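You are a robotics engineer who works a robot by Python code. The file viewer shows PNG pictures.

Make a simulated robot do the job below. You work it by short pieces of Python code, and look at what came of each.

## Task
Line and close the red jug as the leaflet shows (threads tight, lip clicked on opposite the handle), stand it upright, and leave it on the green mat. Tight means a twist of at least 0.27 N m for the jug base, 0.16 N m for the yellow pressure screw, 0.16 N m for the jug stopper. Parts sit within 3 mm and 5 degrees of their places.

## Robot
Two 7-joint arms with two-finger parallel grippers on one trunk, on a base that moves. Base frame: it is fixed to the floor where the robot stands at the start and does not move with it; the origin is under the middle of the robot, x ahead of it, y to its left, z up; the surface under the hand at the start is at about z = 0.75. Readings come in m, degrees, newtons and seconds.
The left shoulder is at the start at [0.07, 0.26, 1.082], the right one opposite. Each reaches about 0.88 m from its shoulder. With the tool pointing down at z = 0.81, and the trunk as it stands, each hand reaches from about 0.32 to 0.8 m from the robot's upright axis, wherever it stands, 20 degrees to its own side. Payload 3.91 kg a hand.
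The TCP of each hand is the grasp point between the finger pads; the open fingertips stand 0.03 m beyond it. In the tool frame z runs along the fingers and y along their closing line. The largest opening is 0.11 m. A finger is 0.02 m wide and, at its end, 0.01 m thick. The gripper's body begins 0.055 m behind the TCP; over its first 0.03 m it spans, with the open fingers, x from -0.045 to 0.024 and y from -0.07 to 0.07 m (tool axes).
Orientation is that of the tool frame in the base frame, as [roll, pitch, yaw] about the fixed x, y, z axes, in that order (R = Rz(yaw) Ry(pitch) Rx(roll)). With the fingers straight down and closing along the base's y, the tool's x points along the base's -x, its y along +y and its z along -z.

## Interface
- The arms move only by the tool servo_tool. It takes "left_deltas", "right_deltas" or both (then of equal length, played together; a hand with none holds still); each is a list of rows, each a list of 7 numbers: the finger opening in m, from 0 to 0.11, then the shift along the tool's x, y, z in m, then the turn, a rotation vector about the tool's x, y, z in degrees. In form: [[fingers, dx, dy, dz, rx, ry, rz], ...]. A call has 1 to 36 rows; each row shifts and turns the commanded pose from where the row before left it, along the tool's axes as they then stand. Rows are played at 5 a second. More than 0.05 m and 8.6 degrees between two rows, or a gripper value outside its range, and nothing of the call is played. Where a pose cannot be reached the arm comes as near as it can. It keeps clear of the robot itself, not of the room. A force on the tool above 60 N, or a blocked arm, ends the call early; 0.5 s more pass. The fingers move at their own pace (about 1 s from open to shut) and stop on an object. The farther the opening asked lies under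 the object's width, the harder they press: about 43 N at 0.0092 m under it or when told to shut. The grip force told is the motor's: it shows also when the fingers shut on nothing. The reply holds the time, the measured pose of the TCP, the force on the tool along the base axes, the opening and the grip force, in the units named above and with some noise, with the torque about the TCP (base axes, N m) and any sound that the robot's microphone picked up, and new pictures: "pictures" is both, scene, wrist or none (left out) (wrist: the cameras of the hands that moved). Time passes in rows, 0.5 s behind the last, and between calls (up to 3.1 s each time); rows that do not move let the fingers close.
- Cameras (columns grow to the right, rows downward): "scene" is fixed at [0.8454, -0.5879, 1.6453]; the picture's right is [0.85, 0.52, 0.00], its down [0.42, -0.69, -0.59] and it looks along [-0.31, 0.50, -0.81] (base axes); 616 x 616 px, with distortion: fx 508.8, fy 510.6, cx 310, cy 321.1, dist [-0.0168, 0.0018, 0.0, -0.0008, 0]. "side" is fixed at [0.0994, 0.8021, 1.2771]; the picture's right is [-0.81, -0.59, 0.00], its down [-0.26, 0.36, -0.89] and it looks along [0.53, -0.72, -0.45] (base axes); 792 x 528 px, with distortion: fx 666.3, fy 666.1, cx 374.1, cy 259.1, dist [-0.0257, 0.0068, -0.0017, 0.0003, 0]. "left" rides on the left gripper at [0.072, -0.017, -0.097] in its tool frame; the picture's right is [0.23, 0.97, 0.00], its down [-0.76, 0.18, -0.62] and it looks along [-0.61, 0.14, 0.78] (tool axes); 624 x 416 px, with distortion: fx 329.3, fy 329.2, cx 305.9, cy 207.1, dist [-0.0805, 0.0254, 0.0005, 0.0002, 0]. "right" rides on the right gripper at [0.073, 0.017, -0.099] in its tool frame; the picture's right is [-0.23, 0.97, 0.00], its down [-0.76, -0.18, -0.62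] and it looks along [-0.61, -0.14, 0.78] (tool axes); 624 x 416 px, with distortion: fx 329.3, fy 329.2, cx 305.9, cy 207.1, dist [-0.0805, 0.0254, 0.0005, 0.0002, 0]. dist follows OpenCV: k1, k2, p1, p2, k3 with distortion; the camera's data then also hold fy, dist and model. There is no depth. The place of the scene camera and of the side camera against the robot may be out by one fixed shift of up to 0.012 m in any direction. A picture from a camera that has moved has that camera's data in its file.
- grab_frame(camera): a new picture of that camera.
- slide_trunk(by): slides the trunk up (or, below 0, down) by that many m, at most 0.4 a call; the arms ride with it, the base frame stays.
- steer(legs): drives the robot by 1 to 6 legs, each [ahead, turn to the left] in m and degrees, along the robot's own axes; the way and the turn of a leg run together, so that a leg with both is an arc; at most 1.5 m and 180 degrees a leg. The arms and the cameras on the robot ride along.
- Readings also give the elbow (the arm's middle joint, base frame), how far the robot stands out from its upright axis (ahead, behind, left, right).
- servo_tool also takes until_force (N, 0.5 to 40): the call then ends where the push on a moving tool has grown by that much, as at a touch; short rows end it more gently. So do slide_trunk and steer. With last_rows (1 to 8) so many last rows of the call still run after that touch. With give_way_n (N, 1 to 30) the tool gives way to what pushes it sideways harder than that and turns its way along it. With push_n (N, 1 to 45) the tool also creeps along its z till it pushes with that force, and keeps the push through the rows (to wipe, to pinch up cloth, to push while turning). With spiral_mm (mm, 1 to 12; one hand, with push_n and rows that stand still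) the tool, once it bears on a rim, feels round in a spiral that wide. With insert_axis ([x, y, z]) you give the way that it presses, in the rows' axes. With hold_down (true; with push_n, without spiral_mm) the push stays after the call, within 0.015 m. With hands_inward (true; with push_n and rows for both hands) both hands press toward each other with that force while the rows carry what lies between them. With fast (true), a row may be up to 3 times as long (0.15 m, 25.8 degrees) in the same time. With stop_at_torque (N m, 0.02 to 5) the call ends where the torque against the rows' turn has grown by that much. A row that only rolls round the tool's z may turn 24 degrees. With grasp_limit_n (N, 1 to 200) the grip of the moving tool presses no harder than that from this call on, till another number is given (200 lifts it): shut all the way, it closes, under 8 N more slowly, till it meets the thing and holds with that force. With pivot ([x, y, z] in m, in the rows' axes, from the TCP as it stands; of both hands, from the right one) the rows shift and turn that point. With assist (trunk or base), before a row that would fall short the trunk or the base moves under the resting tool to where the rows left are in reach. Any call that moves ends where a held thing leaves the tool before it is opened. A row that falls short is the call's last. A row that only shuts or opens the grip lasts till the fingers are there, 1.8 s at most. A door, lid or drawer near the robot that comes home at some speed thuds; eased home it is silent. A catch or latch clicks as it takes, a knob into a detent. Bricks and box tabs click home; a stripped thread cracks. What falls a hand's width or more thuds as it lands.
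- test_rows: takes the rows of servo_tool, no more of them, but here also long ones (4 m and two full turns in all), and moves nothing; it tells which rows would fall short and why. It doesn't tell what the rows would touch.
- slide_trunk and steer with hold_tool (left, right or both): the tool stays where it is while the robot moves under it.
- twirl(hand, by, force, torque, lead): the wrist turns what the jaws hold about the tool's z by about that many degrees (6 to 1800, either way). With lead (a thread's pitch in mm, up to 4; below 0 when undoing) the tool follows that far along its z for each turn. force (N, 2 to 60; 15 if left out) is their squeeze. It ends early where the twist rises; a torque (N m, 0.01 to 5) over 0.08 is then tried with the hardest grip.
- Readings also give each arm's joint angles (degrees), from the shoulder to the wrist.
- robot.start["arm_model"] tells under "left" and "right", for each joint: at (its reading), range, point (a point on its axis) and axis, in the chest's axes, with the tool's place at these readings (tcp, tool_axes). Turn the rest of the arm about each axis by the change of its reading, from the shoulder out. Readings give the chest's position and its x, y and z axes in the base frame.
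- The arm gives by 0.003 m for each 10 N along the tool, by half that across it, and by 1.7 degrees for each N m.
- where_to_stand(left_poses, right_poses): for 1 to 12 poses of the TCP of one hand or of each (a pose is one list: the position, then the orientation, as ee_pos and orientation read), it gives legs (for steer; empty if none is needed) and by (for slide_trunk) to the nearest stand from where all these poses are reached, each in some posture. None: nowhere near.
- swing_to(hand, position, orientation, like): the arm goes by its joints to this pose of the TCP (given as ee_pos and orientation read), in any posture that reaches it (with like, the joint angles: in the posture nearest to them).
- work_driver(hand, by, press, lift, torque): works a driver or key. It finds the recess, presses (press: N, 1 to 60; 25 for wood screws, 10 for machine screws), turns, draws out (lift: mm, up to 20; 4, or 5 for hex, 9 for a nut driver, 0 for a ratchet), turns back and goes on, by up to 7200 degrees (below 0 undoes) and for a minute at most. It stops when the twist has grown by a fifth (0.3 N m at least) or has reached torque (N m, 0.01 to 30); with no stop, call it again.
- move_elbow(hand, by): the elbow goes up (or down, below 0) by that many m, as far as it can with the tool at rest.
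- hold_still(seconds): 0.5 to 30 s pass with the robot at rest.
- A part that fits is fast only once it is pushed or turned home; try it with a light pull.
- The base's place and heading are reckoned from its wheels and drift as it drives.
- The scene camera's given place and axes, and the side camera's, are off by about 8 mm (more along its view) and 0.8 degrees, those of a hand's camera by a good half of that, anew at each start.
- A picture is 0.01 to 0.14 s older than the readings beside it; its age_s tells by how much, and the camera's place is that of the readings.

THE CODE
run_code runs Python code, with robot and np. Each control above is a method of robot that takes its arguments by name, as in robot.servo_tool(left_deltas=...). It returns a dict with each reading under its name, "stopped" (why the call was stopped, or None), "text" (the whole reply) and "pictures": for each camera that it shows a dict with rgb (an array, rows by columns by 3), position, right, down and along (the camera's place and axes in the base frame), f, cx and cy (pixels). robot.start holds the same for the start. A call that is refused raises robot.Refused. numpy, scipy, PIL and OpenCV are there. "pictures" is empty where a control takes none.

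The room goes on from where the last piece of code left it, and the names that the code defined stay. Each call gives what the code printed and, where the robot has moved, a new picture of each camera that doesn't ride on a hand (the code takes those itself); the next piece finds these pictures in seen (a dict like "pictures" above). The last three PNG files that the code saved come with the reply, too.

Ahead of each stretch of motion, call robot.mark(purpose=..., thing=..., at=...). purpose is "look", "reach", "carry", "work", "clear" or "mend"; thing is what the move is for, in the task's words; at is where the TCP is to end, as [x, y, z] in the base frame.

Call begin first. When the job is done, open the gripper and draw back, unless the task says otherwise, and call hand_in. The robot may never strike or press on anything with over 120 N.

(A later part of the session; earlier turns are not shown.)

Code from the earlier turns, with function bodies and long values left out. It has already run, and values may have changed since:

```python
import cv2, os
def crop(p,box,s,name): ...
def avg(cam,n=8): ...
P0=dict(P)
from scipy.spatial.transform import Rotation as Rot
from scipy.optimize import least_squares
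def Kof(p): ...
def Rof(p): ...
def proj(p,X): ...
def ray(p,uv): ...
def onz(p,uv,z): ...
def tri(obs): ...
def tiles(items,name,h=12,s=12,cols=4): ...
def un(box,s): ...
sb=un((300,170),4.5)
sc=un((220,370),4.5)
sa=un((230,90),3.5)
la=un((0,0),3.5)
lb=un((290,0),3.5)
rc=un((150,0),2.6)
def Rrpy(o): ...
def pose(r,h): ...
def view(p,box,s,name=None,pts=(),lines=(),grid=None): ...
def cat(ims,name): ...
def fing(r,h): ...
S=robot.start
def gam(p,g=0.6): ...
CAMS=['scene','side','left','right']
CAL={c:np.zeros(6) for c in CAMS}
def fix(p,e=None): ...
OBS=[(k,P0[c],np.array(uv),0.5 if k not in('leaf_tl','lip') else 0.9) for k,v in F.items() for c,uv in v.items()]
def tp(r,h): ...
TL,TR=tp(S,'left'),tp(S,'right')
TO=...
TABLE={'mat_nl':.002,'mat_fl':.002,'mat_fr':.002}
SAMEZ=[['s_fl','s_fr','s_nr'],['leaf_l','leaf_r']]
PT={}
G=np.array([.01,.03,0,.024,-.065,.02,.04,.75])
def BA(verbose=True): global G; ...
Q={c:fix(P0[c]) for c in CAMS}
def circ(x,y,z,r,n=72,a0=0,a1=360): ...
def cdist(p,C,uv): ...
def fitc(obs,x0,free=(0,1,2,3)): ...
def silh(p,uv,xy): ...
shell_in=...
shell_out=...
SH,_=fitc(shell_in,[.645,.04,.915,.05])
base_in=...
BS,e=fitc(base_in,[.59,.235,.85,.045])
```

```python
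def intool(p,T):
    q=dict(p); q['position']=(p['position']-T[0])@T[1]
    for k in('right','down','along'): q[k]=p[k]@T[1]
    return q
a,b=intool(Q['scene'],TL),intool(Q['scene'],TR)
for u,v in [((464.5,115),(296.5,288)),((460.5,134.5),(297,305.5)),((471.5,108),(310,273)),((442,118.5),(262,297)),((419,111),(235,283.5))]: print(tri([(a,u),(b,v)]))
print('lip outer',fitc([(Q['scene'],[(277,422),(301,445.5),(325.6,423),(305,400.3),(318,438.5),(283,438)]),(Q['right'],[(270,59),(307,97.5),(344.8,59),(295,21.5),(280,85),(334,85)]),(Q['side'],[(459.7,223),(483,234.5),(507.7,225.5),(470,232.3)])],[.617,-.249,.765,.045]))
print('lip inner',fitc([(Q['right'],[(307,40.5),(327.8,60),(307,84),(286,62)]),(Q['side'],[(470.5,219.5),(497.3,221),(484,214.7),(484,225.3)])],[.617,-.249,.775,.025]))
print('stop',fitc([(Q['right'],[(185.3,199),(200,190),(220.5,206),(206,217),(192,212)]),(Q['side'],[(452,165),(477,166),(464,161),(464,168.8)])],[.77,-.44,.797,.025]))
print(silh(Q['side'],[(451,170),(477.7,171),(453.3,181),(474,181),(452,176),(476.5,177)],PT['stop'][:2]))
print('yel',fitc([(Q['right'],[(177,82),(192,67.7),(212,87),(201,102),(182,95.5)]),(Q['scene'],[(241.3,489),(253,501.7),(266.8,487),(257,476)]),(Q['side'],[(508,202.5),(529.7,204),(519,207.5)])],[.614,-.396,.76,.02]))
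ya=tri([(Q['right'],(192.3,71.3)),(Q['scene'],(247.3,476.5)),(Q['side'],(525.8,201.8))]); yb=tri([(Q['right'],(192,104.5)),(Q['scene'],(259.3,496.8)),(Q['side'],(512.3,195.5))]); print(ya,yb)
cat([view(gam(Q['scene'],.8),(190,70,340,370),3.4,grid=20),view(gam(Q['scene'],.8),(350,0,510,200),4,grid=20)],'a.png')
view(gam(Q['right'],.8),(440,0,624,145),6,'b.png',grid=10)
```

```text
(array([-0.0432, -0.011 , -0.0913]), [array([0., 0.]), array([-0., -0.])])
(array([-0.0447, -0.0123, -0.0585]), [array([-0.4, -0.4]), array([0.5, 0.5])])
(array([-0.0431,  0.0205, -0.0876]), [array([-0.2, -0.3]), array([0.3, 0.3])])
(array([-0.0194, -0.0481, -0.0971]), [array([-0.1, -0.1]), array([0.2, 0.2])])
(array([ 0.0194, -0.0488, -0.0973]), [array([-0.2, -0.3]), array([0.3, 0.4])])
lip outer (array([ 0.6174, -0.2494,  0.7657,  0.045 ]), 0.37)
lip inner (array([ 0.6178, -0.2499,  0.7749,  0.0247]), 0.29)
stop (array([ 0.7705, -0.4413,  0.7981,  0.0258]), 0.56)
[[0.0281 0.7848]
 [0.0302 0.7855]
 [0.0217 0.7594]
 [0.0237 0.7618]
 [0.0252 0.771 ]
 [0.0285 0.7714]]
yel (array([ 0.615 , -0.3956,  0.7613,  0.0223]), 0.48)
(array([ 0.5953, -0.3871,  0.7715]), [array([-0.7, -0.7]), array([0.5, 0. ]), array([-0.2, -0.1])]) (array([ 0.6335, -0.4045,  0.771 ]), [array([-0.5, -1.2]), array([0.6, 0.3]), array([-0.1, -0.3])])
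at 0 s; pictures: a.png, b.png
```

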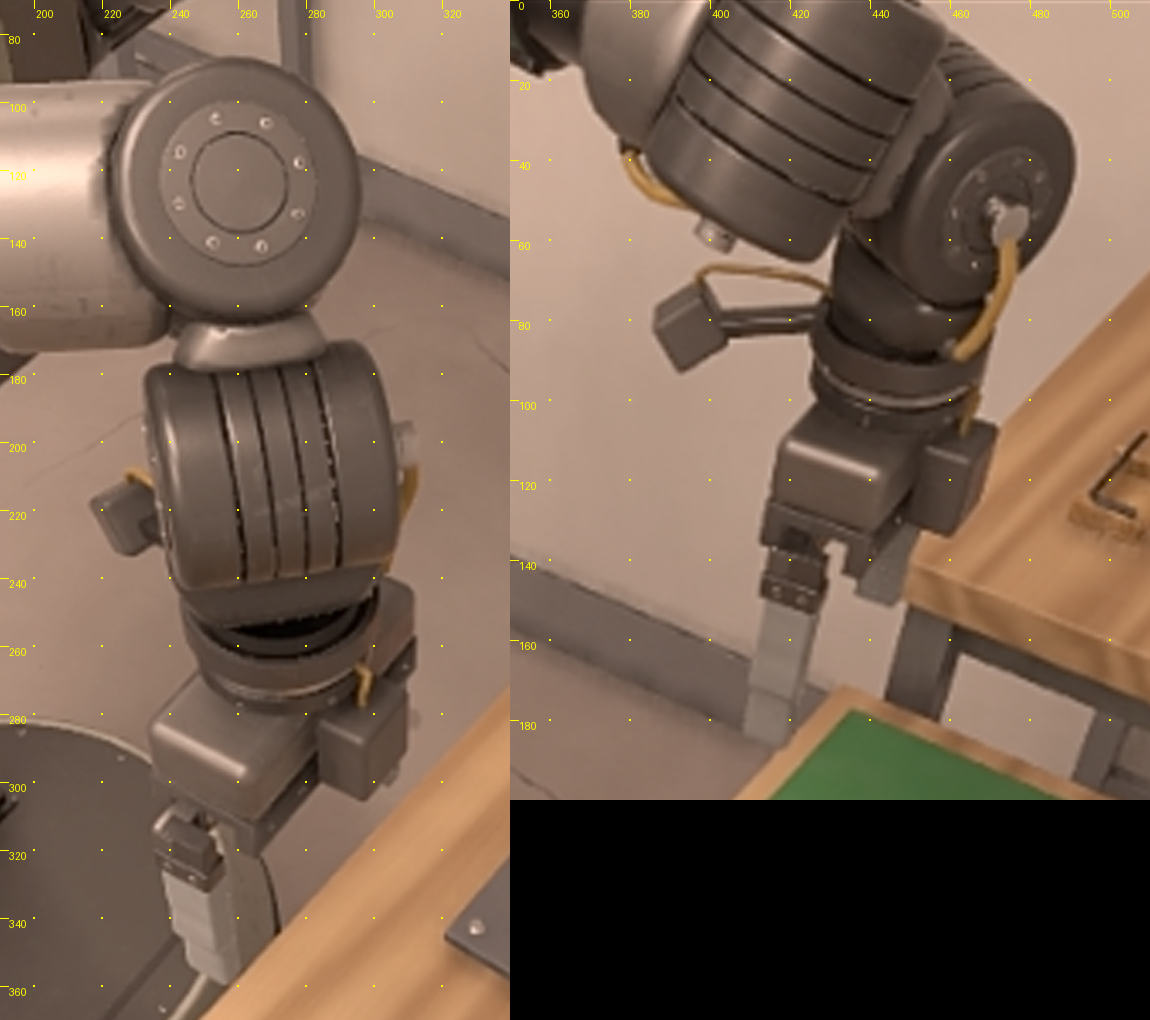

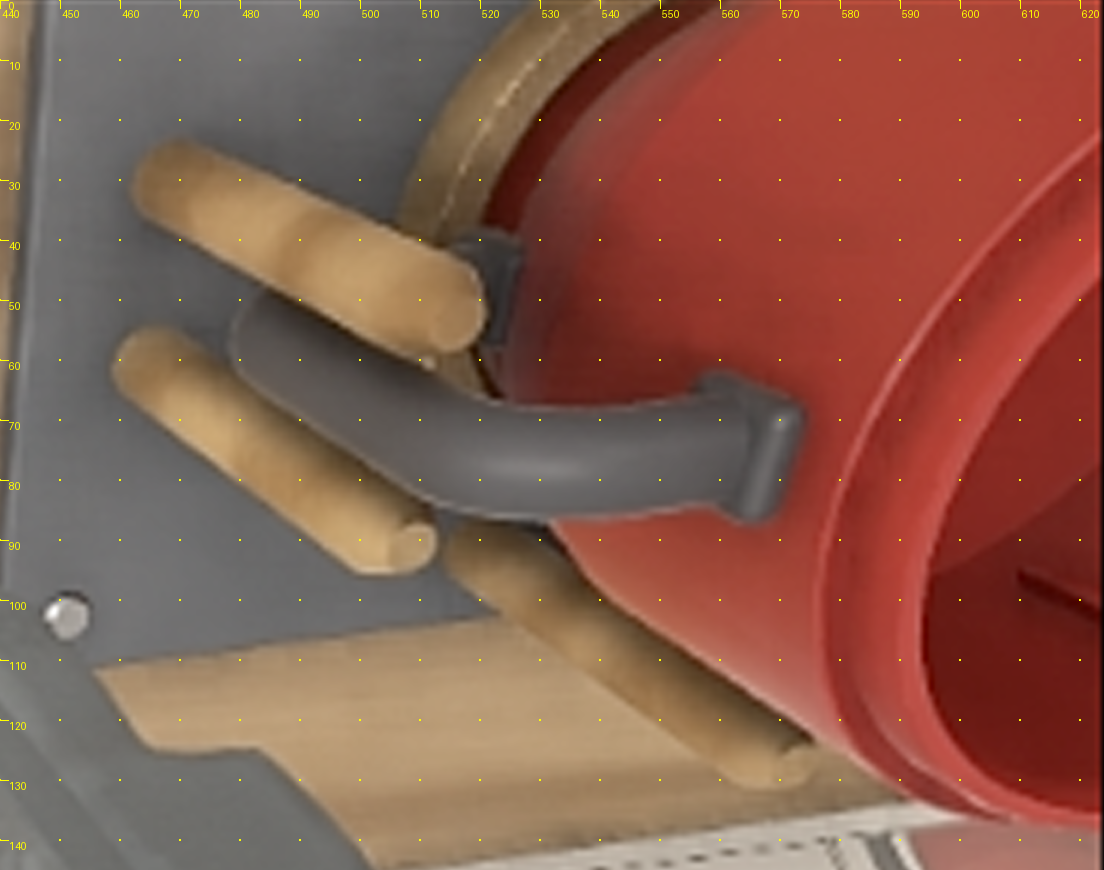

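```python
print('pegA',tri([(Q['right'],(516,53)),(Q['scene'],(357.5,320)),(Q['side'],(428,204.5))]))
print('pegB',tri([(Q['right'],(508.8,91)),(Q['scene'],(374.5,328.8)),(Q['left'],(58,43))]))
print('pegC',tri([(Q['right'],(572.5,127)),(Q['scene'],(418.5,314.3))]))
print('pegD',tri([(Q['side'],(424,227)),(Q['scene'],(359.5,282))]))
print('pegE',tri([(Q['side'],(351,235)),(Q['left'],(232,74))]))
print('hroot',tri([(Q['right'],(570,77)),(Q['scene'],(378.3,303.3))]))
AM=S['arm_model']
def fk(h,q,chest=None):
    m=AM[h]; R=np.eye(3); t=np.zeros(3); pts=[];axs=[]
    for i in range(7):
        p=np.array(m['point'][i]); a=np.array(m['axis'][i]); a=a/np.linalg.norm(a)
        pts.append(R@p+t); axs.append(R@a)
        Ri=cv2.Rodrigues(a*np.radians(q[i]-m['at'][i]))[0]; t=t+R@(p-Ri@p); R=R@Ri
    cp,cR=CH if chest is None else chest
    return cp+cR@(R@m['tcp']+t), cR@R@np.array(m['tool_axes']).T, cp+np.array(pts)@cR.T, np.array(axs)@cR.T
CH=(np.array([0,0,1.0815]),np.eye(3))
def ik(h,t,R,q0,w=1e-3,chest=None,qref=None):
    rg=np.array(AM[h]['range']); q0=np.clip(q0,rg[:,0]+.5,rg[:,1]-.5); qref=q0 if qref is None else np.array(qref)
    def f(q):
        a,b,_,_=fk(h,q,chest); return np.r_[(a-t)*100,Rot.from_matrix(b@R.T).as_rotvec()*20,w*(q-qref)]
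    def J(q):
        a,b,p,ax=fk(h,q,chest); return np.vstack([np.cross(ax,a-p).T*100*np.pi/180,ax.T*20*np.pi/180,w*np.eye(7)])
    s=least_squares(f,q0,J,bounds=(rg[:,0],rg[:,1]),max_nfev=60); return s.x,np.linalg.norm(s.fun[:3])*10,np.degrees(np.linalg.norm(s.fun[3:6])/20)
def Rzx(z,x):
    z=np.array(z,float); z/=np.linalg.norm(z); x=np.array(x,float); x=x-z*(x@z); x/=np.linalg.norm(x); return np.c_[x,np.cross(z,x),z]
def dirv(yaw,down=0): 
    a,b=np.radians(yaw),np.radians(down); return np.array([np.cos(a)*np.cos(b),np.sin(a)*np.cos(b),-np.sin(b)])
def Rdown(yaw=0): return Rzx([0,0,-1],-dirv(yaw))
rng=np.random.default_rng(0)
def allik(h,t,R,n=14,chest=None):
    rg=np.array(AM[h]['range']); out=[]
    for i in range(n):
        q,e,a=ik(h,np.array(t),R,rng.uniform(rg[:,0],rg[:,1]),chest=chest)
        if e<1 and a<.5: out.append(q)
    return sorted(out,key=lambda q:q[2])
for up in (1,-1):
    print('cam up' if up>0 else 'cam down')
    for q in allik('right',[.81,-.243,.845] if up>0 else [.64,.02,1.0],Rzx(dirv(0 if up>0 else 50),[0,0,up]),20): print(q.round(0),fk('right',q)[2][3:5].round(3).ravel())
```

```text
pegA (array([ 0.6229, -0.0581,  0.8694]), [array([ 0.4, -1.2]), array([0.6, 0.3]), array([ 0.4, -0.3])])
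pegB (array([ 0.6588, -0.06  ,  0.8703]), [array([ 0.7, -0.1]), array([0. , 0.3]), array([-0.3, -0.3])])
pegC (array([0.7134, 0.015 , 0.8691]), [array([0.9, 0.1]), array([-0.2,  0.4])])
pegD (array([0.5795, 0.0243, 0.8712]), [array([-0.5, -0.1]), array([-0.3,  0. ])])
pegE (array([0.6522, 0.1079, 0.8696]), [array([-0.7, -0.1]), array([-0.4, -1. ])])
hroot (array([ 0.6439, -0.0233,  0.8977]), [array([0.3, 0. ]), array([-0.1,  0.1])])
cam up
[  89.   19. -147.   68.   29.  -55.  -58.] [ 0.433 -0.366  1.051  0.575 -0.297  0.878]
[  64.   28.  -92.   67.   34.  -35. -109.] [ 0.382 -0.409  0.926  0.557 -0.285  0.83 ]
[  63.   28.  -90.   67.   34.  -35. -111.] [ 0.38  -0.409  0.921  0.556 -0.284  0.829]
[  56.   26.  -76.   68.   32.  -30. -121.] [ 0.366 -0.401  0.891  0.553 -0.276  0.825]
[  53.   25.  -68.   68.   30.  -28. -127.] [ 0.359 -0.394  0.875  0.551 -0.272  0.823]
[  45.   21.  -50.   69.   24.  -23. -140.] [ 0.342 -0.371  0.841  0.549 -0.262  0.822]
[  43.   18.  -42.   69.   22.  -21. -146.] [ 0.335 -0.357  0.828  0.548 -0.258  0.822]
[  38.   11.  -26.   70.   15.  -18. -159.] [ 0.323 -0.321  0.805  0.546 -0.251  0.823]
[  37.    9.  -21.   70.   12.  -17. -164.] [ 0.32  -0.308  0.8    0.546 -0.25   0.823]
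[  36.    4.  -12.   70.    7.  -16. -172.] [ 0.316 -0.28   0.793  0.546 -0.246  0.824]
[  36.    4.  -12.   70.    7.  -16. -172.] [ 0.316 -0.28   0.793  0.546 -0.246  0.824]
[ 35.  -6.   7.  70.  -2. -16. 172.] [ 0.314 -0.226  0.793  0.545 -0.24   0.824]
[ 88. -23. 145.  68. -33. -51.  63.] [ 0.424 -0.129  1.044  0.571 -0.189  0.872]
cam down
[ 83.  29. -97. 104.  13. -25.  81.] [ 0.413 -0.415  1.035  0.497 -0.2    0.995]
[ 77.  29. -87. 104.   7. -24.  76.] [ 0.407 -0.416  1.003  0.496 -0.2    0.992]
[ 58.  24. -57. 104. -14. -25.  64.] [ 0.382 -0.387  0.906  0.495 -0.198  0.985]
[ 57.  23. -56. 104. -15. -25.  63.] [ 0.381 -0.385  0.903  0.495 -0.198  0.985]
[ 41.   2. -18. 102. -45. -32.  44.] [ 0.339 -0.266  0.814  0.497 -0.194  0.971]
[ 41.   2. -17. 102. -45. -32.  44.] [ 0.338 -0.264  0.813  0.497 -0.194  0.97 ]
[ 38. -17.   9. 100. -66. -42.  30.] [ 0.317 -0.151  0.815  0.5   -0.186  0.955]
at 0 s; pictures: none, as the robot has not moved
```

```python
from scipy.interpolate import PchipInterpolator, CubicSpline
def rv(ax,deg): ax=np.array(ax,float); return Rot.from_rotvec(ax/np.linalg.norm(ax)*np.radians(deg)).as_matrix()
# pose = x,y,z,yaw,pitch-down,roll,width ; roll 0 & pitch 90 = the start orientation
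def Rypr(yaw,pit,roll): return rv([0,0,1],yaw)@rv([0,1,0],pit-90)@Rdown(0)@rv([0,0,1],roll)
CMD={'left':(np.array([.621,.1736,1.099]),Rdown(0)),'right':(np.array([.5808,-.2517,1.081]),Rdown(0))}
LAST=S; LOG=[]
def dense(wps,n=400):
    W=np.array(wps,float); d=np.maximum(np.linalg.norm(np.diff(W[:,:3],axis=0),axis=1)/.035,np.linalg.norm(np.diff(W[:,3:6],axis=0),axis=1)/8)+1e-6
    u=np.r_[0,np.cumsum(d)]; return PchipInterpolator(u,W)(np.linspace(0,u[-1],n))
def path(wps,v=.035,w=8.,n=None,ramp=2.5):
    D=dense(wps); Rs=Rot.from_matrix([Rypr(*x[3:6]) for x in D])
    c=np.r_[0,np.cumsum(np.maximum(np.linalg.norm(np.diff(D[:,:3],axis=0),axis=1)/v,np.degrees((Rs[:-1].inv()*Rs[1:]).magnitude())/w)+1e-9)]
    if n is None: n=int(np.ceil(c[-1]+ramp))
    k=np.arange(n)+.5; sp=np.minimum(1,np.minimum(k,n-k)/ramp); s=np.cumsum(sp)/sp.sum()*c[-1]
    X=np.array([np.interp(s,c,D[:,j]) for j in range(7)]).T
    return [(x[:3],Rypr(*x[3:6]),float(np.clip(x[6],0,.11))) for x in X]
def rows(h,ps,start=None):
    t,R=CMD[h] if start is None else start; out=[]
    for t2,R2,w in ps:
        out.append([float(w)]+[float(a) for a in R.T@(t2-t)]+[float(a) for a in np.degrees(Rot.from_matrix(R.T@R2).as_rotvec())]); t,R=t2,R2
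    return out
def sim(h,ps,q=None,every=3,chest=None):
    q=np.array(LAST[h+'_joint angles']) if q is None else q
    for i,(t,R,w) in enumerate(ps):
        q,e,a=ik(h,t,R,q,chest=chest)
        if i%every==0 or i==len(ps)-1: print(i,t.round(3),q.round(0),round(e,1),round(a,1),fk(h,q,chest)[2][3:5].round(2).ravel())
    return q
def show(r,hs=('left','right')):
    print('t',r.get('time'),'stopped:',r['stopped'])
    for h in hs:
        t,R=pose(r,h); print(h,t,r[h+'_orientation'],'err mm',((t-CMD[h][0])*1e3).round(1),'deg',np.degrees(Rot.from_matrix(R@CMD[h][1].T).as_rotvec()).round(1),'\n   F',r[h+'_force'],'M',r[h+'_moment'],'w',r[h+'_width'],'grip',r[h+'_finger_force'],'q',r[h+'_joint angles'])
    ex={k:v for k,v in r.items() if k not in S and k!='pictures'}
    if ex: print(ex)
def go(left=None,right=None,**kw):
    global LAST,CH
    a={}; hs=[]
    for h,ps in(('left',left),('right',right)):
        if ps is not None: a[h+'_deltas']=rows(h,ps); hs.append(h)
    r=robot.servo_tool(**a,**kw); LAST=r; LOG.append(r); CH=(np.array(r['chest position']),np.array(r['chest axes']).T)
    for h,ps in(('left',left),('right',right)):
        if ps is not None: CMD[h]=(np.array(ps[-1][0]),ps[-1][1])
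    show(r,hs)
    if r['stopped']:
        for h in hs: CMD[h]=pose(r,h)
    return r
def snap(cam,n=6):
    p=avg(cam,n); p['cam']=cam; return p
LN=np.array([.8183,-.2422,.845])
for sgn in (1,-1):
    pre=LN-.10*dirv(0,10)
    ps=path([[*CMD['right'][0],0,90,0,.11],[.66,-.246,.96,0,35,130*sgn,.11],[*pre,0,10,180*sgn,.11]])
    print(len(ps),robot.test_rows(right_deltas=rows('right',ps))['text']); sim('right',ps)
```

```text
28 right hand would fall short: row 6, 7, 8, 9, 10, 11, 12, 13, 14, 15, 16, 17, 18, 19, 20, 21, 22, 23, 24, 25, 26 (row 6: joint 5, 7 at its end (1 is at the shoulder); short by 0.005 m and 7.0 degrees; another posture of the arm reaches the last pose; with assist the robot looks for a place from which the rows are in reach)
0 [ 0.581 -0.252  1.081] [ 133.   18. -126.   74.  -83.   44.  137.] 0.0 0.0 [ 0.35 -0.35  1.32  0.54 -0.21  1.33]
3 [ 0.587 -0.251  1.073] [ 132.   23. -119.   82.  -81.   33.  164.] 0.0 0.0 [ 0.35 -0.38  1.31  0.52 -0.23  1.32]
6 [ 0.596 -0.25   1.059] [ 127.   24. -114.   75.  -84.   28.  172.] 22.6 9.6 [ 0.36 -0.39  1.29  0.54 -0.24  1.32]
9 [ 0.609 -0.25   1.041] [ 123.   18. -118.   55.  -84.   35.  172.] 57.1 22.3 [ 0.39 -0.35  1.27  0.6  -0.26  1.31]
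12 [ 0.623 -0.249  1.018] [ 106.   -3. -147.    2.  -84.   65.  172.] 111.9 21.9 [ 0.44 -0.22  1.16  0.66 -0.23  1.24]
15 [ 0.639 -0.247  0.992] [101.   9.  -9.   2. -84. -74. 172.] 96.7 29.8 [ 0.43 -0.31  1.18  0.66 -0.35  1.2 ]
18 [ 0.657 -0.246  0.965] [ 97.  12. -10.   2. -74. -61. 172.] 111.2 37.4 [ 0.43 -0.34  1.15  0.66 -0.39  1.16]
21 [ 0.677 -0.245  0.932] [ 89.  16.  -5.   2. -65. -43. 172.] 124.5 42.2 [ 0.43 -0.36  1.1   0.66 -0.43  1.08]
24 [ 0.703 -0.243  0.89 ] [ 63.  17.  25.   2. -61.   2. 144.] 122.9 41.2 [ 0.4  -0.38  0.95  0.6  -0.44  0.83]
27 [ 0.72  -0.242  0.862] [ 52.  -6. 100.   2. -61.  -2.  80.] 96.3 32.3 [ 0.36 -0.25  0.84  0.55 -0.21  0.7 ]
28 every row is in reach
0 [ 0.581 -0.252  1.081] [ 134.   17. -127.   74.  -83.   45.  134.] 0.0 0.0 [ 0.35 -0.35  1.32  0.54 -0.21  1.33]
3 [ 0.587 -0.251  1.073] [ 135.   22. -125.   84.  -75.   36.  126.] 0.0 0.0 [ 0.34 -0.38  1.32  0.52 -0.23  1.32]
6 [ 0.596 -0.25   1.059] [ 136.   25. -125.   93.  -67.   26.  112.] 0.0 0.0 [ 0.33 -0.4   1.32  0.49 -0.24  1.3 ]
9 [ 0.609 -0.25   1.041] [ 136.   28. -127.  100.  -60.   13.   97.] 0.0 0.0 [ 0.33 -0.41  1.32  0.48 -0.24  1.27]
12 [ 0.623 -0.249  1.018] [ 134.   29. -130.  106.  -54.   -0.   80.] 0.0 0.0 [ 0.33 -0.42  1.31  0.47 -0.25  1.24]
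15 [ 0.639 -0.247  0.992] [ 132.   29. -134.  110.  -47.  -16.   61.] 0.0 0.0 [ 0.34 -0.42  1.29  0.47 -0.25  1.2 ]
18 [ 0.657 -0.246  0.965] [ 127.   28. -138.  112.  -40.  -32.   40.] 0.0 0.0 [ 0.36 -0.42  1.27  0.48 -0.26  1.15]
21 [ 0.677 -0.245  0.932] [ 122.   25. -145.  111.  -27.  -47.   15.] 0.0 0.0 [ 0.38 -0.4   1.24  0.49 -0.26  1.09]
24 [ 0.703 -0.243  0.89 ] [ 110.   26. -147.  105.   -3.  -61.  -26.] 0.0 0.0 [ 0.4  -0.41  1.18  0.5  -0.29  1.01]
27 [ 0.72  -0.242  0.862] [ 100.   27. -147.   98.   23.  -64.  -61.] 0.0 0.0 [ 0.41 -0.42  1.12  0.5  -0.3   0.93]
at 0 s; pictures: scene, side
```

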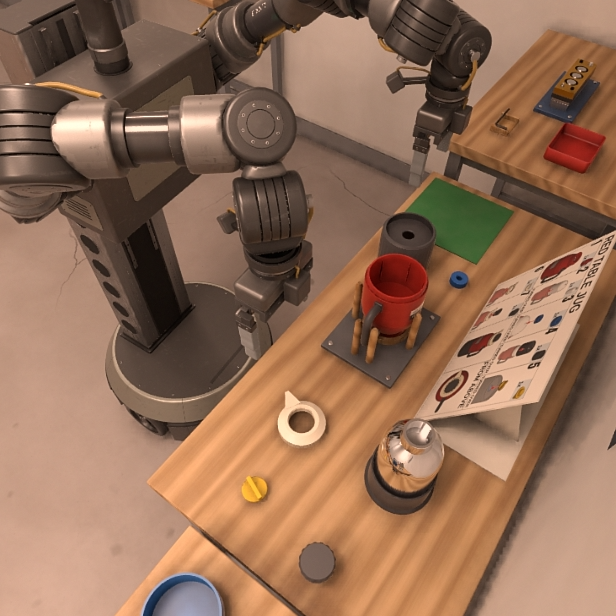

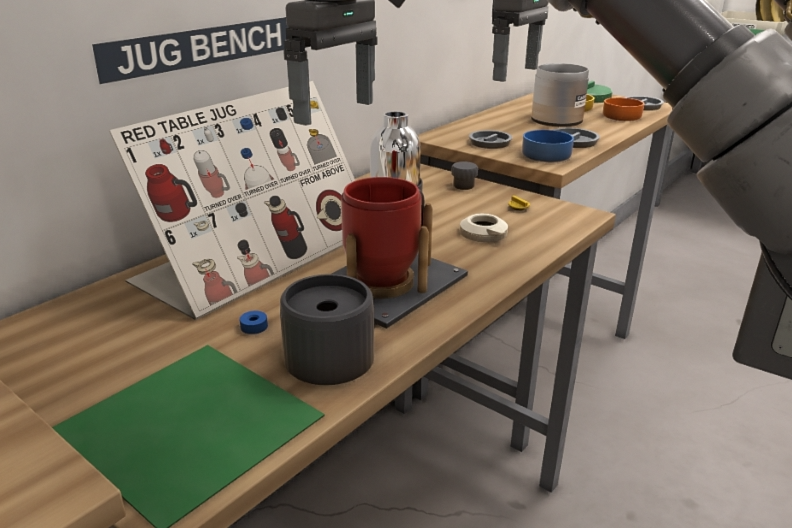

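```python
gr_=LN-.012*dirv(0,10)
HO=np.array([SH[0],SH[1],1.04])
hand=HO-.012*dirv(35,-10)
ps2=path([[*pre,0,10,-180,.11],[*gr_,0,10,-180,.11]],n=2)+path([[*gr_,0,10,-180,.11],[*(gr_+[0,0,.09]),0,10,-180,.11],[.72,-.21,1.03,8,4,-130,.11],[.66,-.09,1.06,22,-8,-25,.11],[*hand,35,-10,0,.11]],n=20)
print(robot.test_rows(right_deltas=rows('right',ps[1::2]+ps2))['text'])
print(robot.test_rows(left_deltas=rows('left',path([[*CMD['left'][0],0,90,0,.11],[SH[0],SH[1],1.19,20,90,0,.11],[SH[0],SH[1],.95,20,90,0,.11]])))['text'])
robot.mark(purpose='reach',thing='glass liner',at=list(gr_))
r=go(right=ps,pictures='wrist'); print(r['text'])
p1=snap('right'); q1=fix(p1)
print(p1['position'],r['pictures']['right']['position'],(p1['position']-pose(r,'right')[0])@pose(r,'right')[1])
view(q1,(0,0,624,416),2,'a.png',lines=[circ(.8178,-.2425,.811,.0547),circ(.8178,-.2425,.845,.0497),circ(.8178,-.2425,.875,.0497),circ(.8178,-.2425,.9458,.0235)]+fing(r,'right'))
```

```text
every row is in reach
left hand would fall short: row 2, 3, 4, 5, 6 (row 2: joint 3 at its end (1 is at the shoulder); short by 0.013 m and 1.0 degrees; another posture of the arm reaches the last pose; with assist the robot looks for a place from which the rows are in reach)
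t 6.0 stopped: None
right [ 0.7197 -0.2416  0.8614] [179.8, -79.8, 0.2] err mm [-0.1  0.6 -1. ] deg [-0.   0.2  0. ] 
   F [0.3, -0.1, 0.3] M [0.03, 0.0, 0.01] w 0.1102 grip 0.0 q [97.2, 29.9, -141.8, 97.7, 24.6, -63.1, -68.3]
{"right joints allow a turn about the tool's z of": [360.0, -110.0]}
time: 6.0
left_ee_pos: [0.6208, 0.1729, 1.099]
left_orientation: [-180.0, -0.1, 180.0]
left_force: [-0.5, 0.0, 0.0]
left_moment: [0.01, 0.05, -0.03]
left_width: 0.1099
left_finger_force: 0.1
left_joint angles: [130.3, -2.7, -141.2, 49.4, -84.3, 62.8, 125.5]
left_elbow: [0.3722, 0.2219, 1.3089]
right_ee_pos: [0.7197, -0.2416, 0.8614]
right_orientation: [179.8, -79.8, 0.2]
right_force: [0.3, -0.1, 0.3]
right_moment: [0.03, 0.0, 0.01]
right_width: 0.1102
right_finger_force: 0.0
right_joint angles: [97.2, 29.9, -141.8, 97.7, 24.6, -63.1, -68.3]
right_elbow: [0.4034, -0.4316, 1.0974]
right joints allow a turn about the tool's z of: [360.0, -110.0]
trunk travel left (down, up): [-0.592, 0.348]
robot x, y, heading: [0.0008, -0.001, 0.2]
stands out: [0.751, 0.284, 0.325, 0.515]
chest position: [-0.0007, 0.0007, 1.0816]
chest axes: [[1.0, -0.0001, -0.0002], [0.0001, 1.0, 0.0001], [0.0002, -0.0001, 1.0]]
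[ 0.6354 -0.2596  0.9521] [ 0.6354 -0.2596  0.9521] [ 0.0743  0.0181 -0.099 ]
at 6 s; pictures: scene, side, a.png
```

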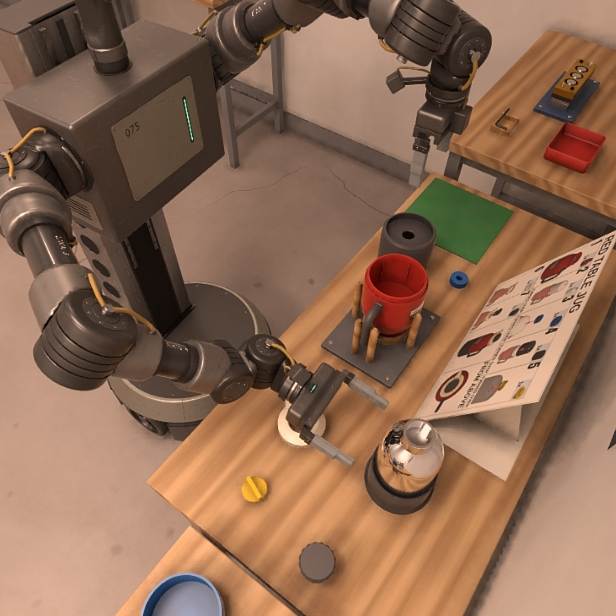

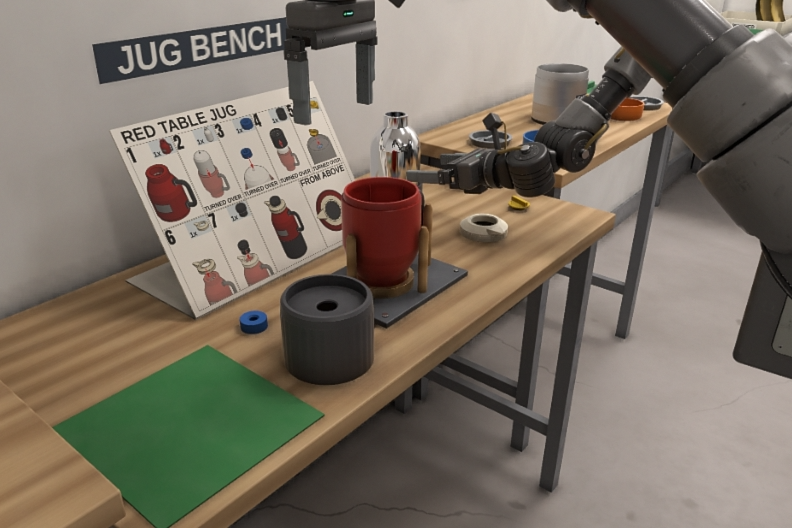

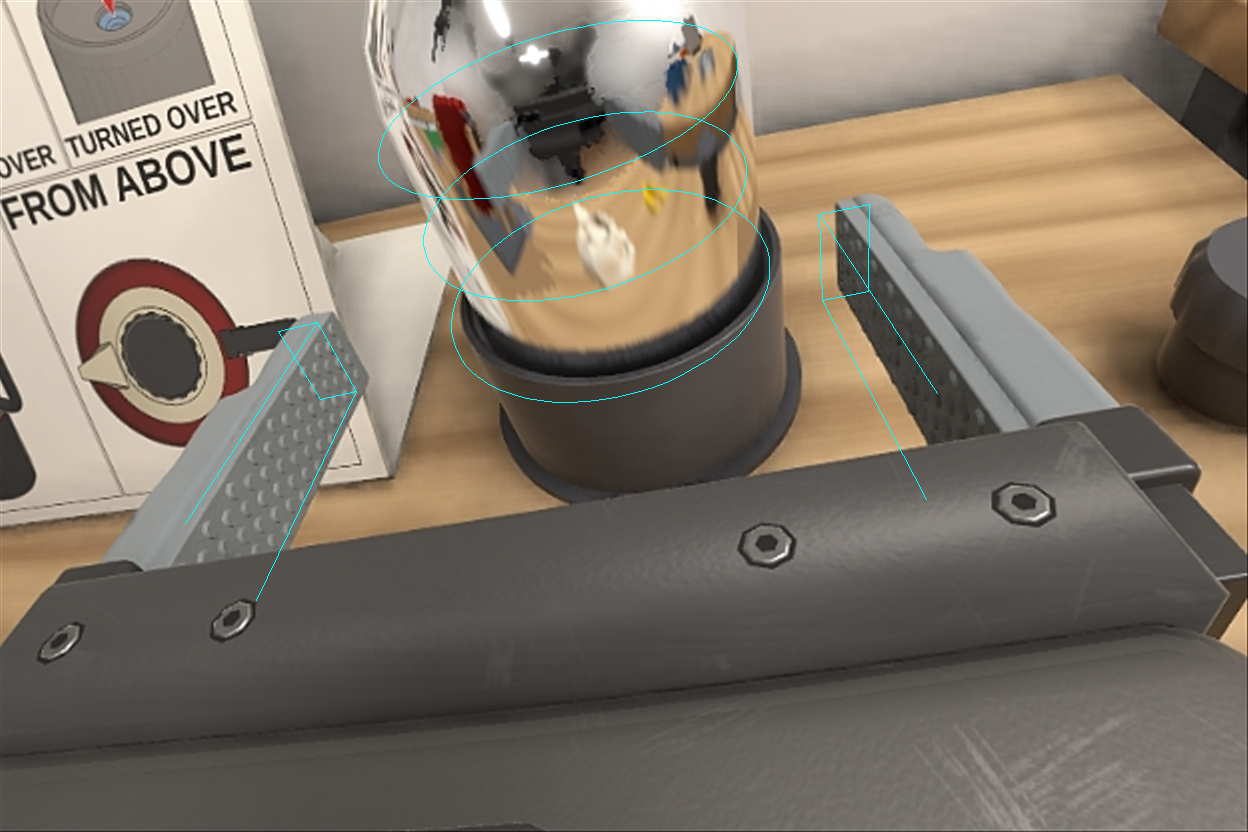

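```python
BIAS={'left':np.array([.0007,.0002,-.0002]),'right':np.array([.0004,-.0018,.0011])}
def pose(r,h): return np.array(r[h+'_ee_pos'],float)+BIAS[h],Rrpy(r[h+'_orientation'])
TL2,TR2=tp(S,'left'),tp(S,'right')
TO=[(o[0],TL2 if o[1] is TL else TR2,*o[2:]) for o in TO]; TL,TR=TL2,TR2
r1=r; s1=snap('scene'); d1=snap('side')
view(gam(p1,.7),(170,90,420,270),5,'a.png',grid=10)
cat([view(s1,(335,365,400,415),9,grid=10),view(s1,(300,425,365,475),9,grid=10)],'b.png')
view(gam(d1,.7),(395,150,475,200),12,'c.png',grid=10)
```

```text
at 6 s; pictures: a.png, b.png, c.png
```

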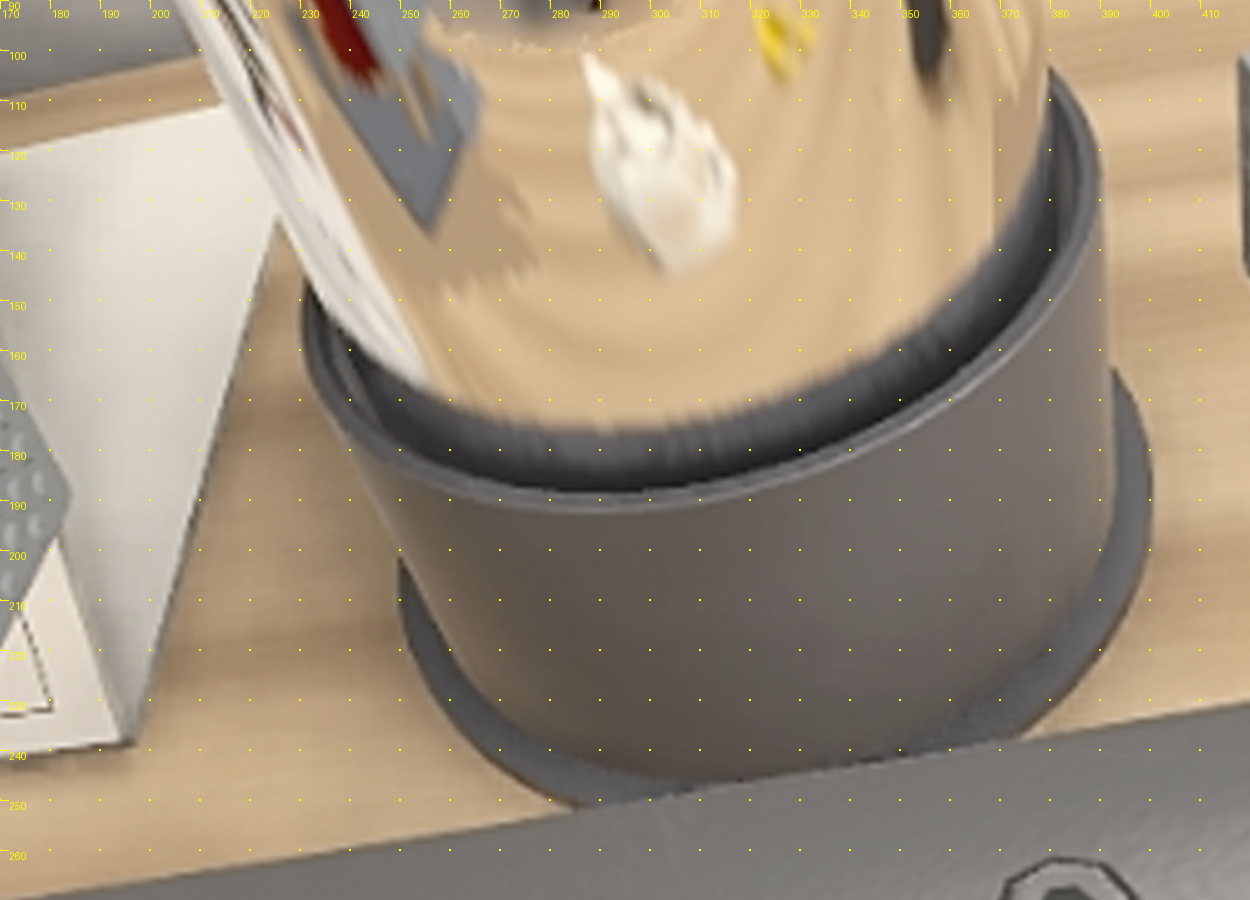

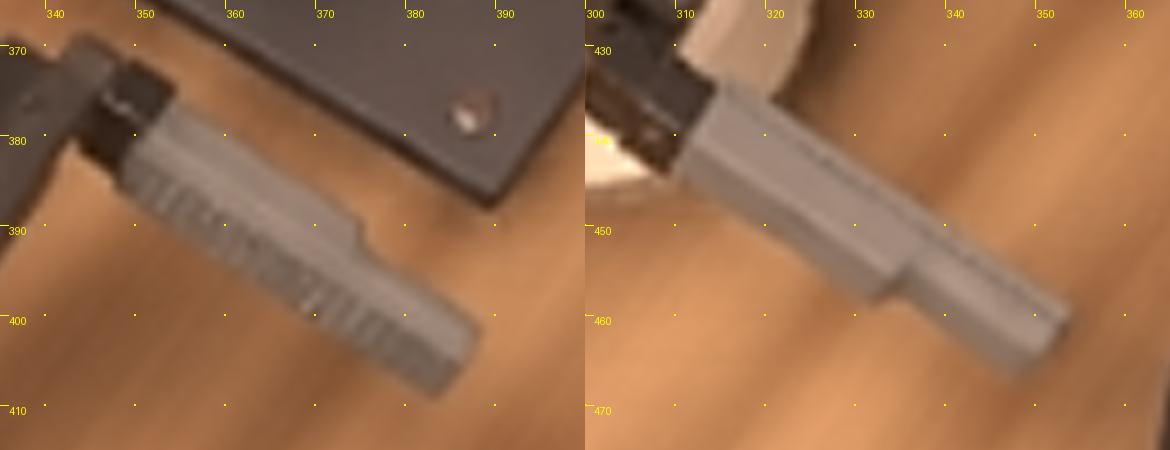

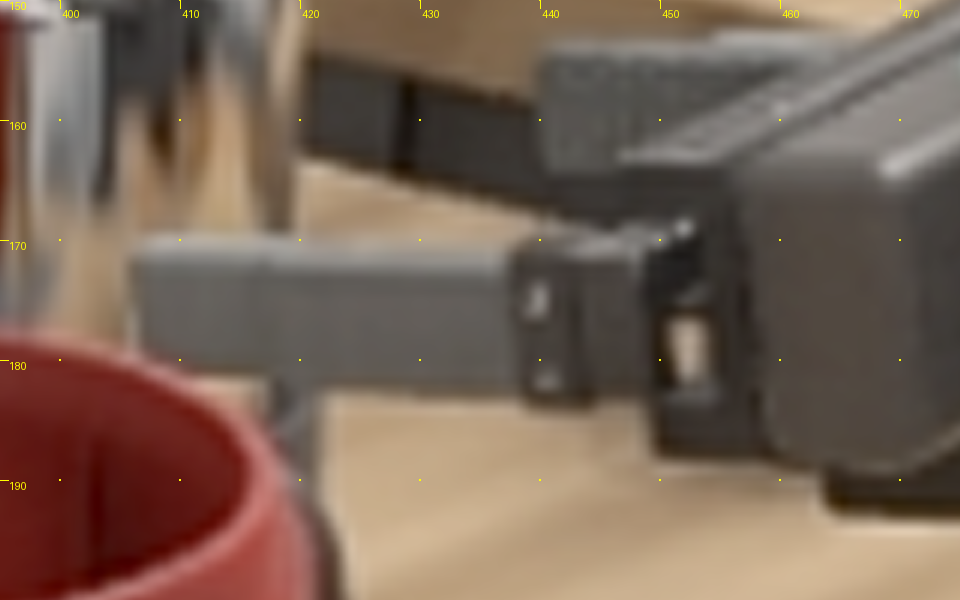

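```python
T1=tp(r1,'right')
TO+=[(s1,T1,'c',-1,-1,np.array((383.5,409.5)),.5),(s1,T1,'c',1,-1,np.array((386.3,405.8)),.6),(s1,T1,'c',1,1,np.array((354,459.3)),.5),(d1,T1,'c',-1,1,np.array((440.6,164.2)),.5),(d1,T1,'c',1,1,np.array((439.7,154.5)),.6)]
OBS.append(('leaf_r',p1,np.array((194,238.3)),.8))
OBS=[o for o in OBS if o[0]!='leaf_tl']
CO={'cuptop':[(P0['scene'],[(371,463),(377,484),(390,495),(406,499.2),(424,494),(434,482)],1.),(P0['right'],[(304.5,208),(311,191),(325,181.5),(345,178),(363,182.5),(376,193),(381.5,207)],.8),(p1,[(230.3,155),(238,176),(260,189),(290,192.8),(330,185),(360,171),(381,150),(390,125),(384,109)],.8)],
'cupfoot':[(P0['scene'],[(364,475),(370,497),(385,510.5),(402,514.3),(420,509),(432,494)],.8),(P0['right'],[(300.6,185),(310,164),(325,154.5),(342,151.5),(360,155.5),(373,166),(378.6,182)],.8),(p1,[(249.5,207),(258,231),(280,250),(378,234),(394,214),(400.7,190)],1.)],
'shell':[(P0[c],uv,1.2) for c,(_,uv) in zip(('left','scene','side'),shell_in)]+[(P0['right'],[(593.7,105),(597,82),(607,62),(620,47),(600,124),(615,133.5)],1.2)],
'basein':[(P0[c],uv,1.) for c,(_,uv) in zip(('side','scene','left'),base_in)]}
CI={'cuptop':np.array([.8175,-.243,.811,.0547]),'cupfoot':np.array([.818,-.2423,.7513,.062]),'shell':SH.copy(),'basein':BS.copy()}
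COAX=[('cuptop','cupfoot')]
def BA(verbose=True):
    global G
    names=sorted({o[0] for o in OBS}); cn=list(CO)
    for n in names:
        if n not in PT: PT[n]=tri([(fix(o[1]),o[2]) for o in OBS if o[0]==n])[0]
    k0=32+3*len(names)
    x0=np.r_[np.concatenate([CAL[c] for c in CAMS]),G,np.concatenate([PT[n] for n in names]),np.concatenate([CI[n] for n in cn])]
    def res(x,show=False):
        E={c:x[6*i:6*i+6] for i,c in enumerate(CAMS)}; g=x[24:32]; X=dict(zip(names,x[32:k0].reshape(-1,3))); Y=dict(zip(cn,x[k0:].reshape(-1,4))); out=[]; C={}
        def fx(p):
            if id(p) not in C: C[id(p)]=fix(p,E[p['cam']])
            return C[id(p)]
        for n,p,uv,s in OBS:
            e=proj(fx(p),X[n])[0]-uv; out+=list(e/s)
            if show and np.abs(e).max()>2*s: print(n,p['cam'],e)
        for n in cn:
            for p,uv,s in CO[n]:
                e=cdist(fx(p),circ(*Y[n],n=121),uv); out+=list(e/s)
                if show and np.abs(e).max()>1.5*s: print(n,p['cam'],e.round(1))
        for a,b in COAX: out+=list((Y[a][:2]-Y[b][:2])/.0002)
        for p,(t,R,w),k,sx,sy,uv,s in TO:
            q=fx(p)
            if k=='c': e=proj(q,t+R@[sx*g[0],sy*(w+g[2]),g[1]])[0]-uv
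            elif k=='o': e=proj(q,t+R@[sx*g[0],sy*(w+.009),g[1]])[0]-uv
            elif k=='s': e=proj(q,t+R@[g[3],sy*g[4+sx],g[4]])[0]-uv
            else:
                L=proj(q,t+np.array([[sx*g[0],sy*(w+g[2]),z] for z in np.linspace(-.045,.03,12)])@R.T)
                i=min(np.argmin(np.linalg.norm(L-uv,axis=1)),10); d=L[i+1]-L[i]; d/=np.linalg.norm(d); v=uv-L[i]; e=np.array([d[0]*v[1]-d[1]*v[0]])
            out+=list(e/s)
            if show and np.abs(e).max()>2*s: print(p['cam'],k,sx,sy,e)
        for c in CAMS:
            a,b=(.01,.8) if c in('scene','side') else (.005,.45)
            out+=list(E[c][:3]/a)+list(E[c][3:]/np.radians(b))
        out+=[(g[0]-.01)/.001,(g[1]-.03)/.001,g[2]/.0005,(g[7]-.75)/.005,(g[3]-.024)/.005]
        for n,dz in TABLE.items(): out.append((X[n][2]-g[7]-dz)/.0005)
        for grp in SAMEZ:
            for n in grp[1:]: out.append((X[n][2]-X[grp[0]][2])/.0003)
        out.append((X['leaf_l'][2]-g[7]-.002)/.002)
        return np.array(out)
    sol=least_squares(res,x0,x_scale=.001,loss='soft_l1',f_scale=2,max_nfev=15); x=sol.x
    sd=np.sqrt(np.diag(np.linalg.inv(sol.jac.T@sol.jac)))
    for i,c in enumerate(CAMS):
        CAL[c]=x[6*i:6*i+6].copy(); print(c,CAL[c][:3]*1e3,np.degrees(CAL[c][3:]),'sd',(sd[6*i:6*i+3]*1e3).round(1),np.degrees(sd[6*i+3:6*i+6]).round(2))
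    G=x[24:32].copy(); print('G',G,'cost',sol.cost,len(sol.fun)-len(x))
    for i,n in enumerate(names):
        PT[n]=x[32+3*i:35+3*i].copy()
        if verbose: print(n,PT[n],(sd[32+3*i:35+3*i]*1e3).round(1))
    for i,n in enumerate(cn):
        CI[n]=x[k0+4*i:k0+4+4*i].copy(); print(n,CI[n],(sd[k0+4*i:k0+4+4*i]*1e3).round(1))
    res(x,True)
BA()
Q={c:fix(P0[c]) for c in CAMS}; q1=fix(p1)
print(silh(q1,[(212,107),(229,141),(379.5,100),(377.5,70),(186,45)],CI['cuptop'][:2]))
view(q1,(0,0,624,416),2,'a.png',lines=[circ(*CI['cuptop']),circ(*CI['cuptop'][:2],.845,.0497),circ(*CI['cuptop'][:2],.875,.0497)]+fing(r1,'right'))
```

```text
scene [ 0.1193  0.8514 -1.2303] [0.1759 0.2544 0.7116] sd [2.6 2.4 2. ] [0.15 0.16 0.12]
side [ 4.1384 -3.2144 -3.6014] [0.3895 0.5289 0.0304] sd [1.7 2.5 2.5] [0.12 0.1  0.12]
left [  1.3624   0.0765 -12.0309] [ 0.2248 -0.4338  0.2666] sd [0.2 0.6 0.8] [0.12 0.09 0.07]
right [6.3953 4.025  2.7199] [ 0.3465 -0.4436  0.0805] sd [0.2 0.6 0.8] [0.11 0.06 0.06]
G [ 0.0097  0.0288  0.0002  0.0235 -0.0644  0.0248  0.0451  0.7511] cost 44.549663786665434 187
blue [0.7308 0.2411 0.7661] [1.1 0.8 1.2]
hole [0.5929 0.2355 0.833 ] [0.8 0.6 1.2]
leaf_l [0.8133 0.2809 0.7552] [1.2 0.9 0.9]
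leaf_r [ 0.7924 -0.1376  0.7552] [0.9 0.5 0.9]
lip [ 0.6186 -0.2511  0.7762] [1.1 0.9 1.8]
mat_fl [0.762  0.542  0.7534] [1.3 1.4 1.3]
mat_fr [0.7473 0.3162 0.7527] [1.1 0.9 1.2]
mat_nl [0.5359 0.5593 0.7531] [1.2 1.7 1.4]
s_fl [0.7238 0.108  0.763 ] [1.  0.7 1.1]
s_fr [ 0.7115 -0.0773  0.763 ] [1.  0.7 1.1]
s_nr [ 0.5716 -0.0672  0.763 ] [1.1 1.1 1.1]
spout [ 0.5629 -0.2177  0.7826] [0.8 0.6 2.3]
stop [ 0.7711 -0.4442  0.7994] [0.9 0.8 1.1]
yel [ 0.6154 -0.3979  0.7719] [0.8 0.7 1.3]
cuptop [ 0.8197 -0.2444  0.8128  0.0552] [0.9 0.2 0.7 0.3]
cupfoot [ 0.8198 -0.2444  0.7531  0.0619] [0.9 0.3 1.3 0.4]
shell [0.6495 0.0381 0.9206 0.0537] [0.6 0.4 0.8 0.3]
basein [0.5931 0.2361 0.8487 0.0524] [0.9 0.7 1.1 0.4]
shell left [-1.8  1.   0.8 -1.1  0.6  1.9  0.8  2.3  0.1 -0.6 -0.6 -0.3  0.2]
left c -1 -1 [-0.3876  1.556 ]
right e 1 1 [1.2505]
[[0.05   0.8571]
 [0.0498 0.832 ]
 [0.0499 0.8312]
 [0.0499 0.851 ]
 [0.0482 0.8926]]
at 6 s; pictures: a.png
```

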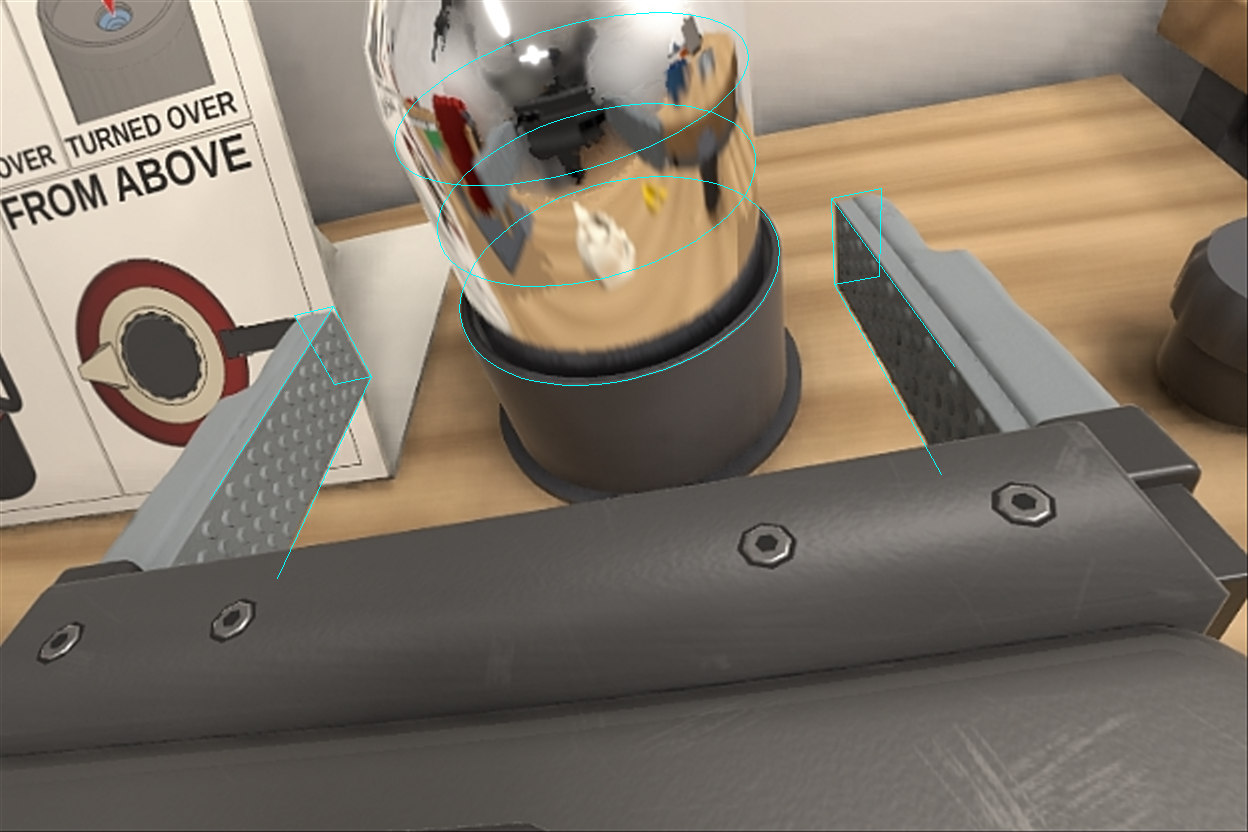

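```python
CMD['right']=(pose(r1,'right')[0],CMD['right'][1]); CMD['left']=(pose(r1,'left')[0],CMD['left'][1])
LN=np.array([.8197,-.2444,.845]); gr_=LN-.010*dirv(0,10)
robot.mark(purpose='reach',thing='glass liner',at=list(gr_))
r=go(right=path([[*CMD['right'][0],0,10,-180,.11],[*gr_,0,10,-180,.11]],v=.02))
r=go(right=[(gr_,CMD['right'][1],0.)],grasp_limit_n=20)
```

```text
t 7.9 stopped: None
right [ 0.8094 -0.2447  0.8466] [-179.8, -79.8, -0.3] err mm [-0.5 -0.3 -0.1] deg [ 0.   0.2 -0.1] 
   F [-0.5, 0.0, -0.5] M [-0.03, -0.01, -0.04] w 0.1102 grip 0.0 q [85.2, 27.5, -122.6, 73.4, 14.2, -46.3, -71.2]
{"right joints allow a turn about the tool's z of": [350.0, -120.0]}
t 9.1 stopped: None
right [ 0.8097 -0.2449  0.8461] [-179.7, -79.8, -0.3] err mm [-0.2 -0.5 -0.6] deg [ 0.1  0.2 -0. ] 
   F [-0.2, 0.3, 0.6] M [0.01, -0.01, 0.0] w 0.0985 grip 16.8 q [85.1, 27.4, -122.6, 73.2, 14.1, -46.1, -71.2]
{'left_mean force': [-0.06, -0.12, -0.19], 'right_mean force': [-0.09, 0.0, -0.06], "right joints allow a turn about the tool's z of": [350.0, -120.0]}
at 9 s; pictures: scene, side
```

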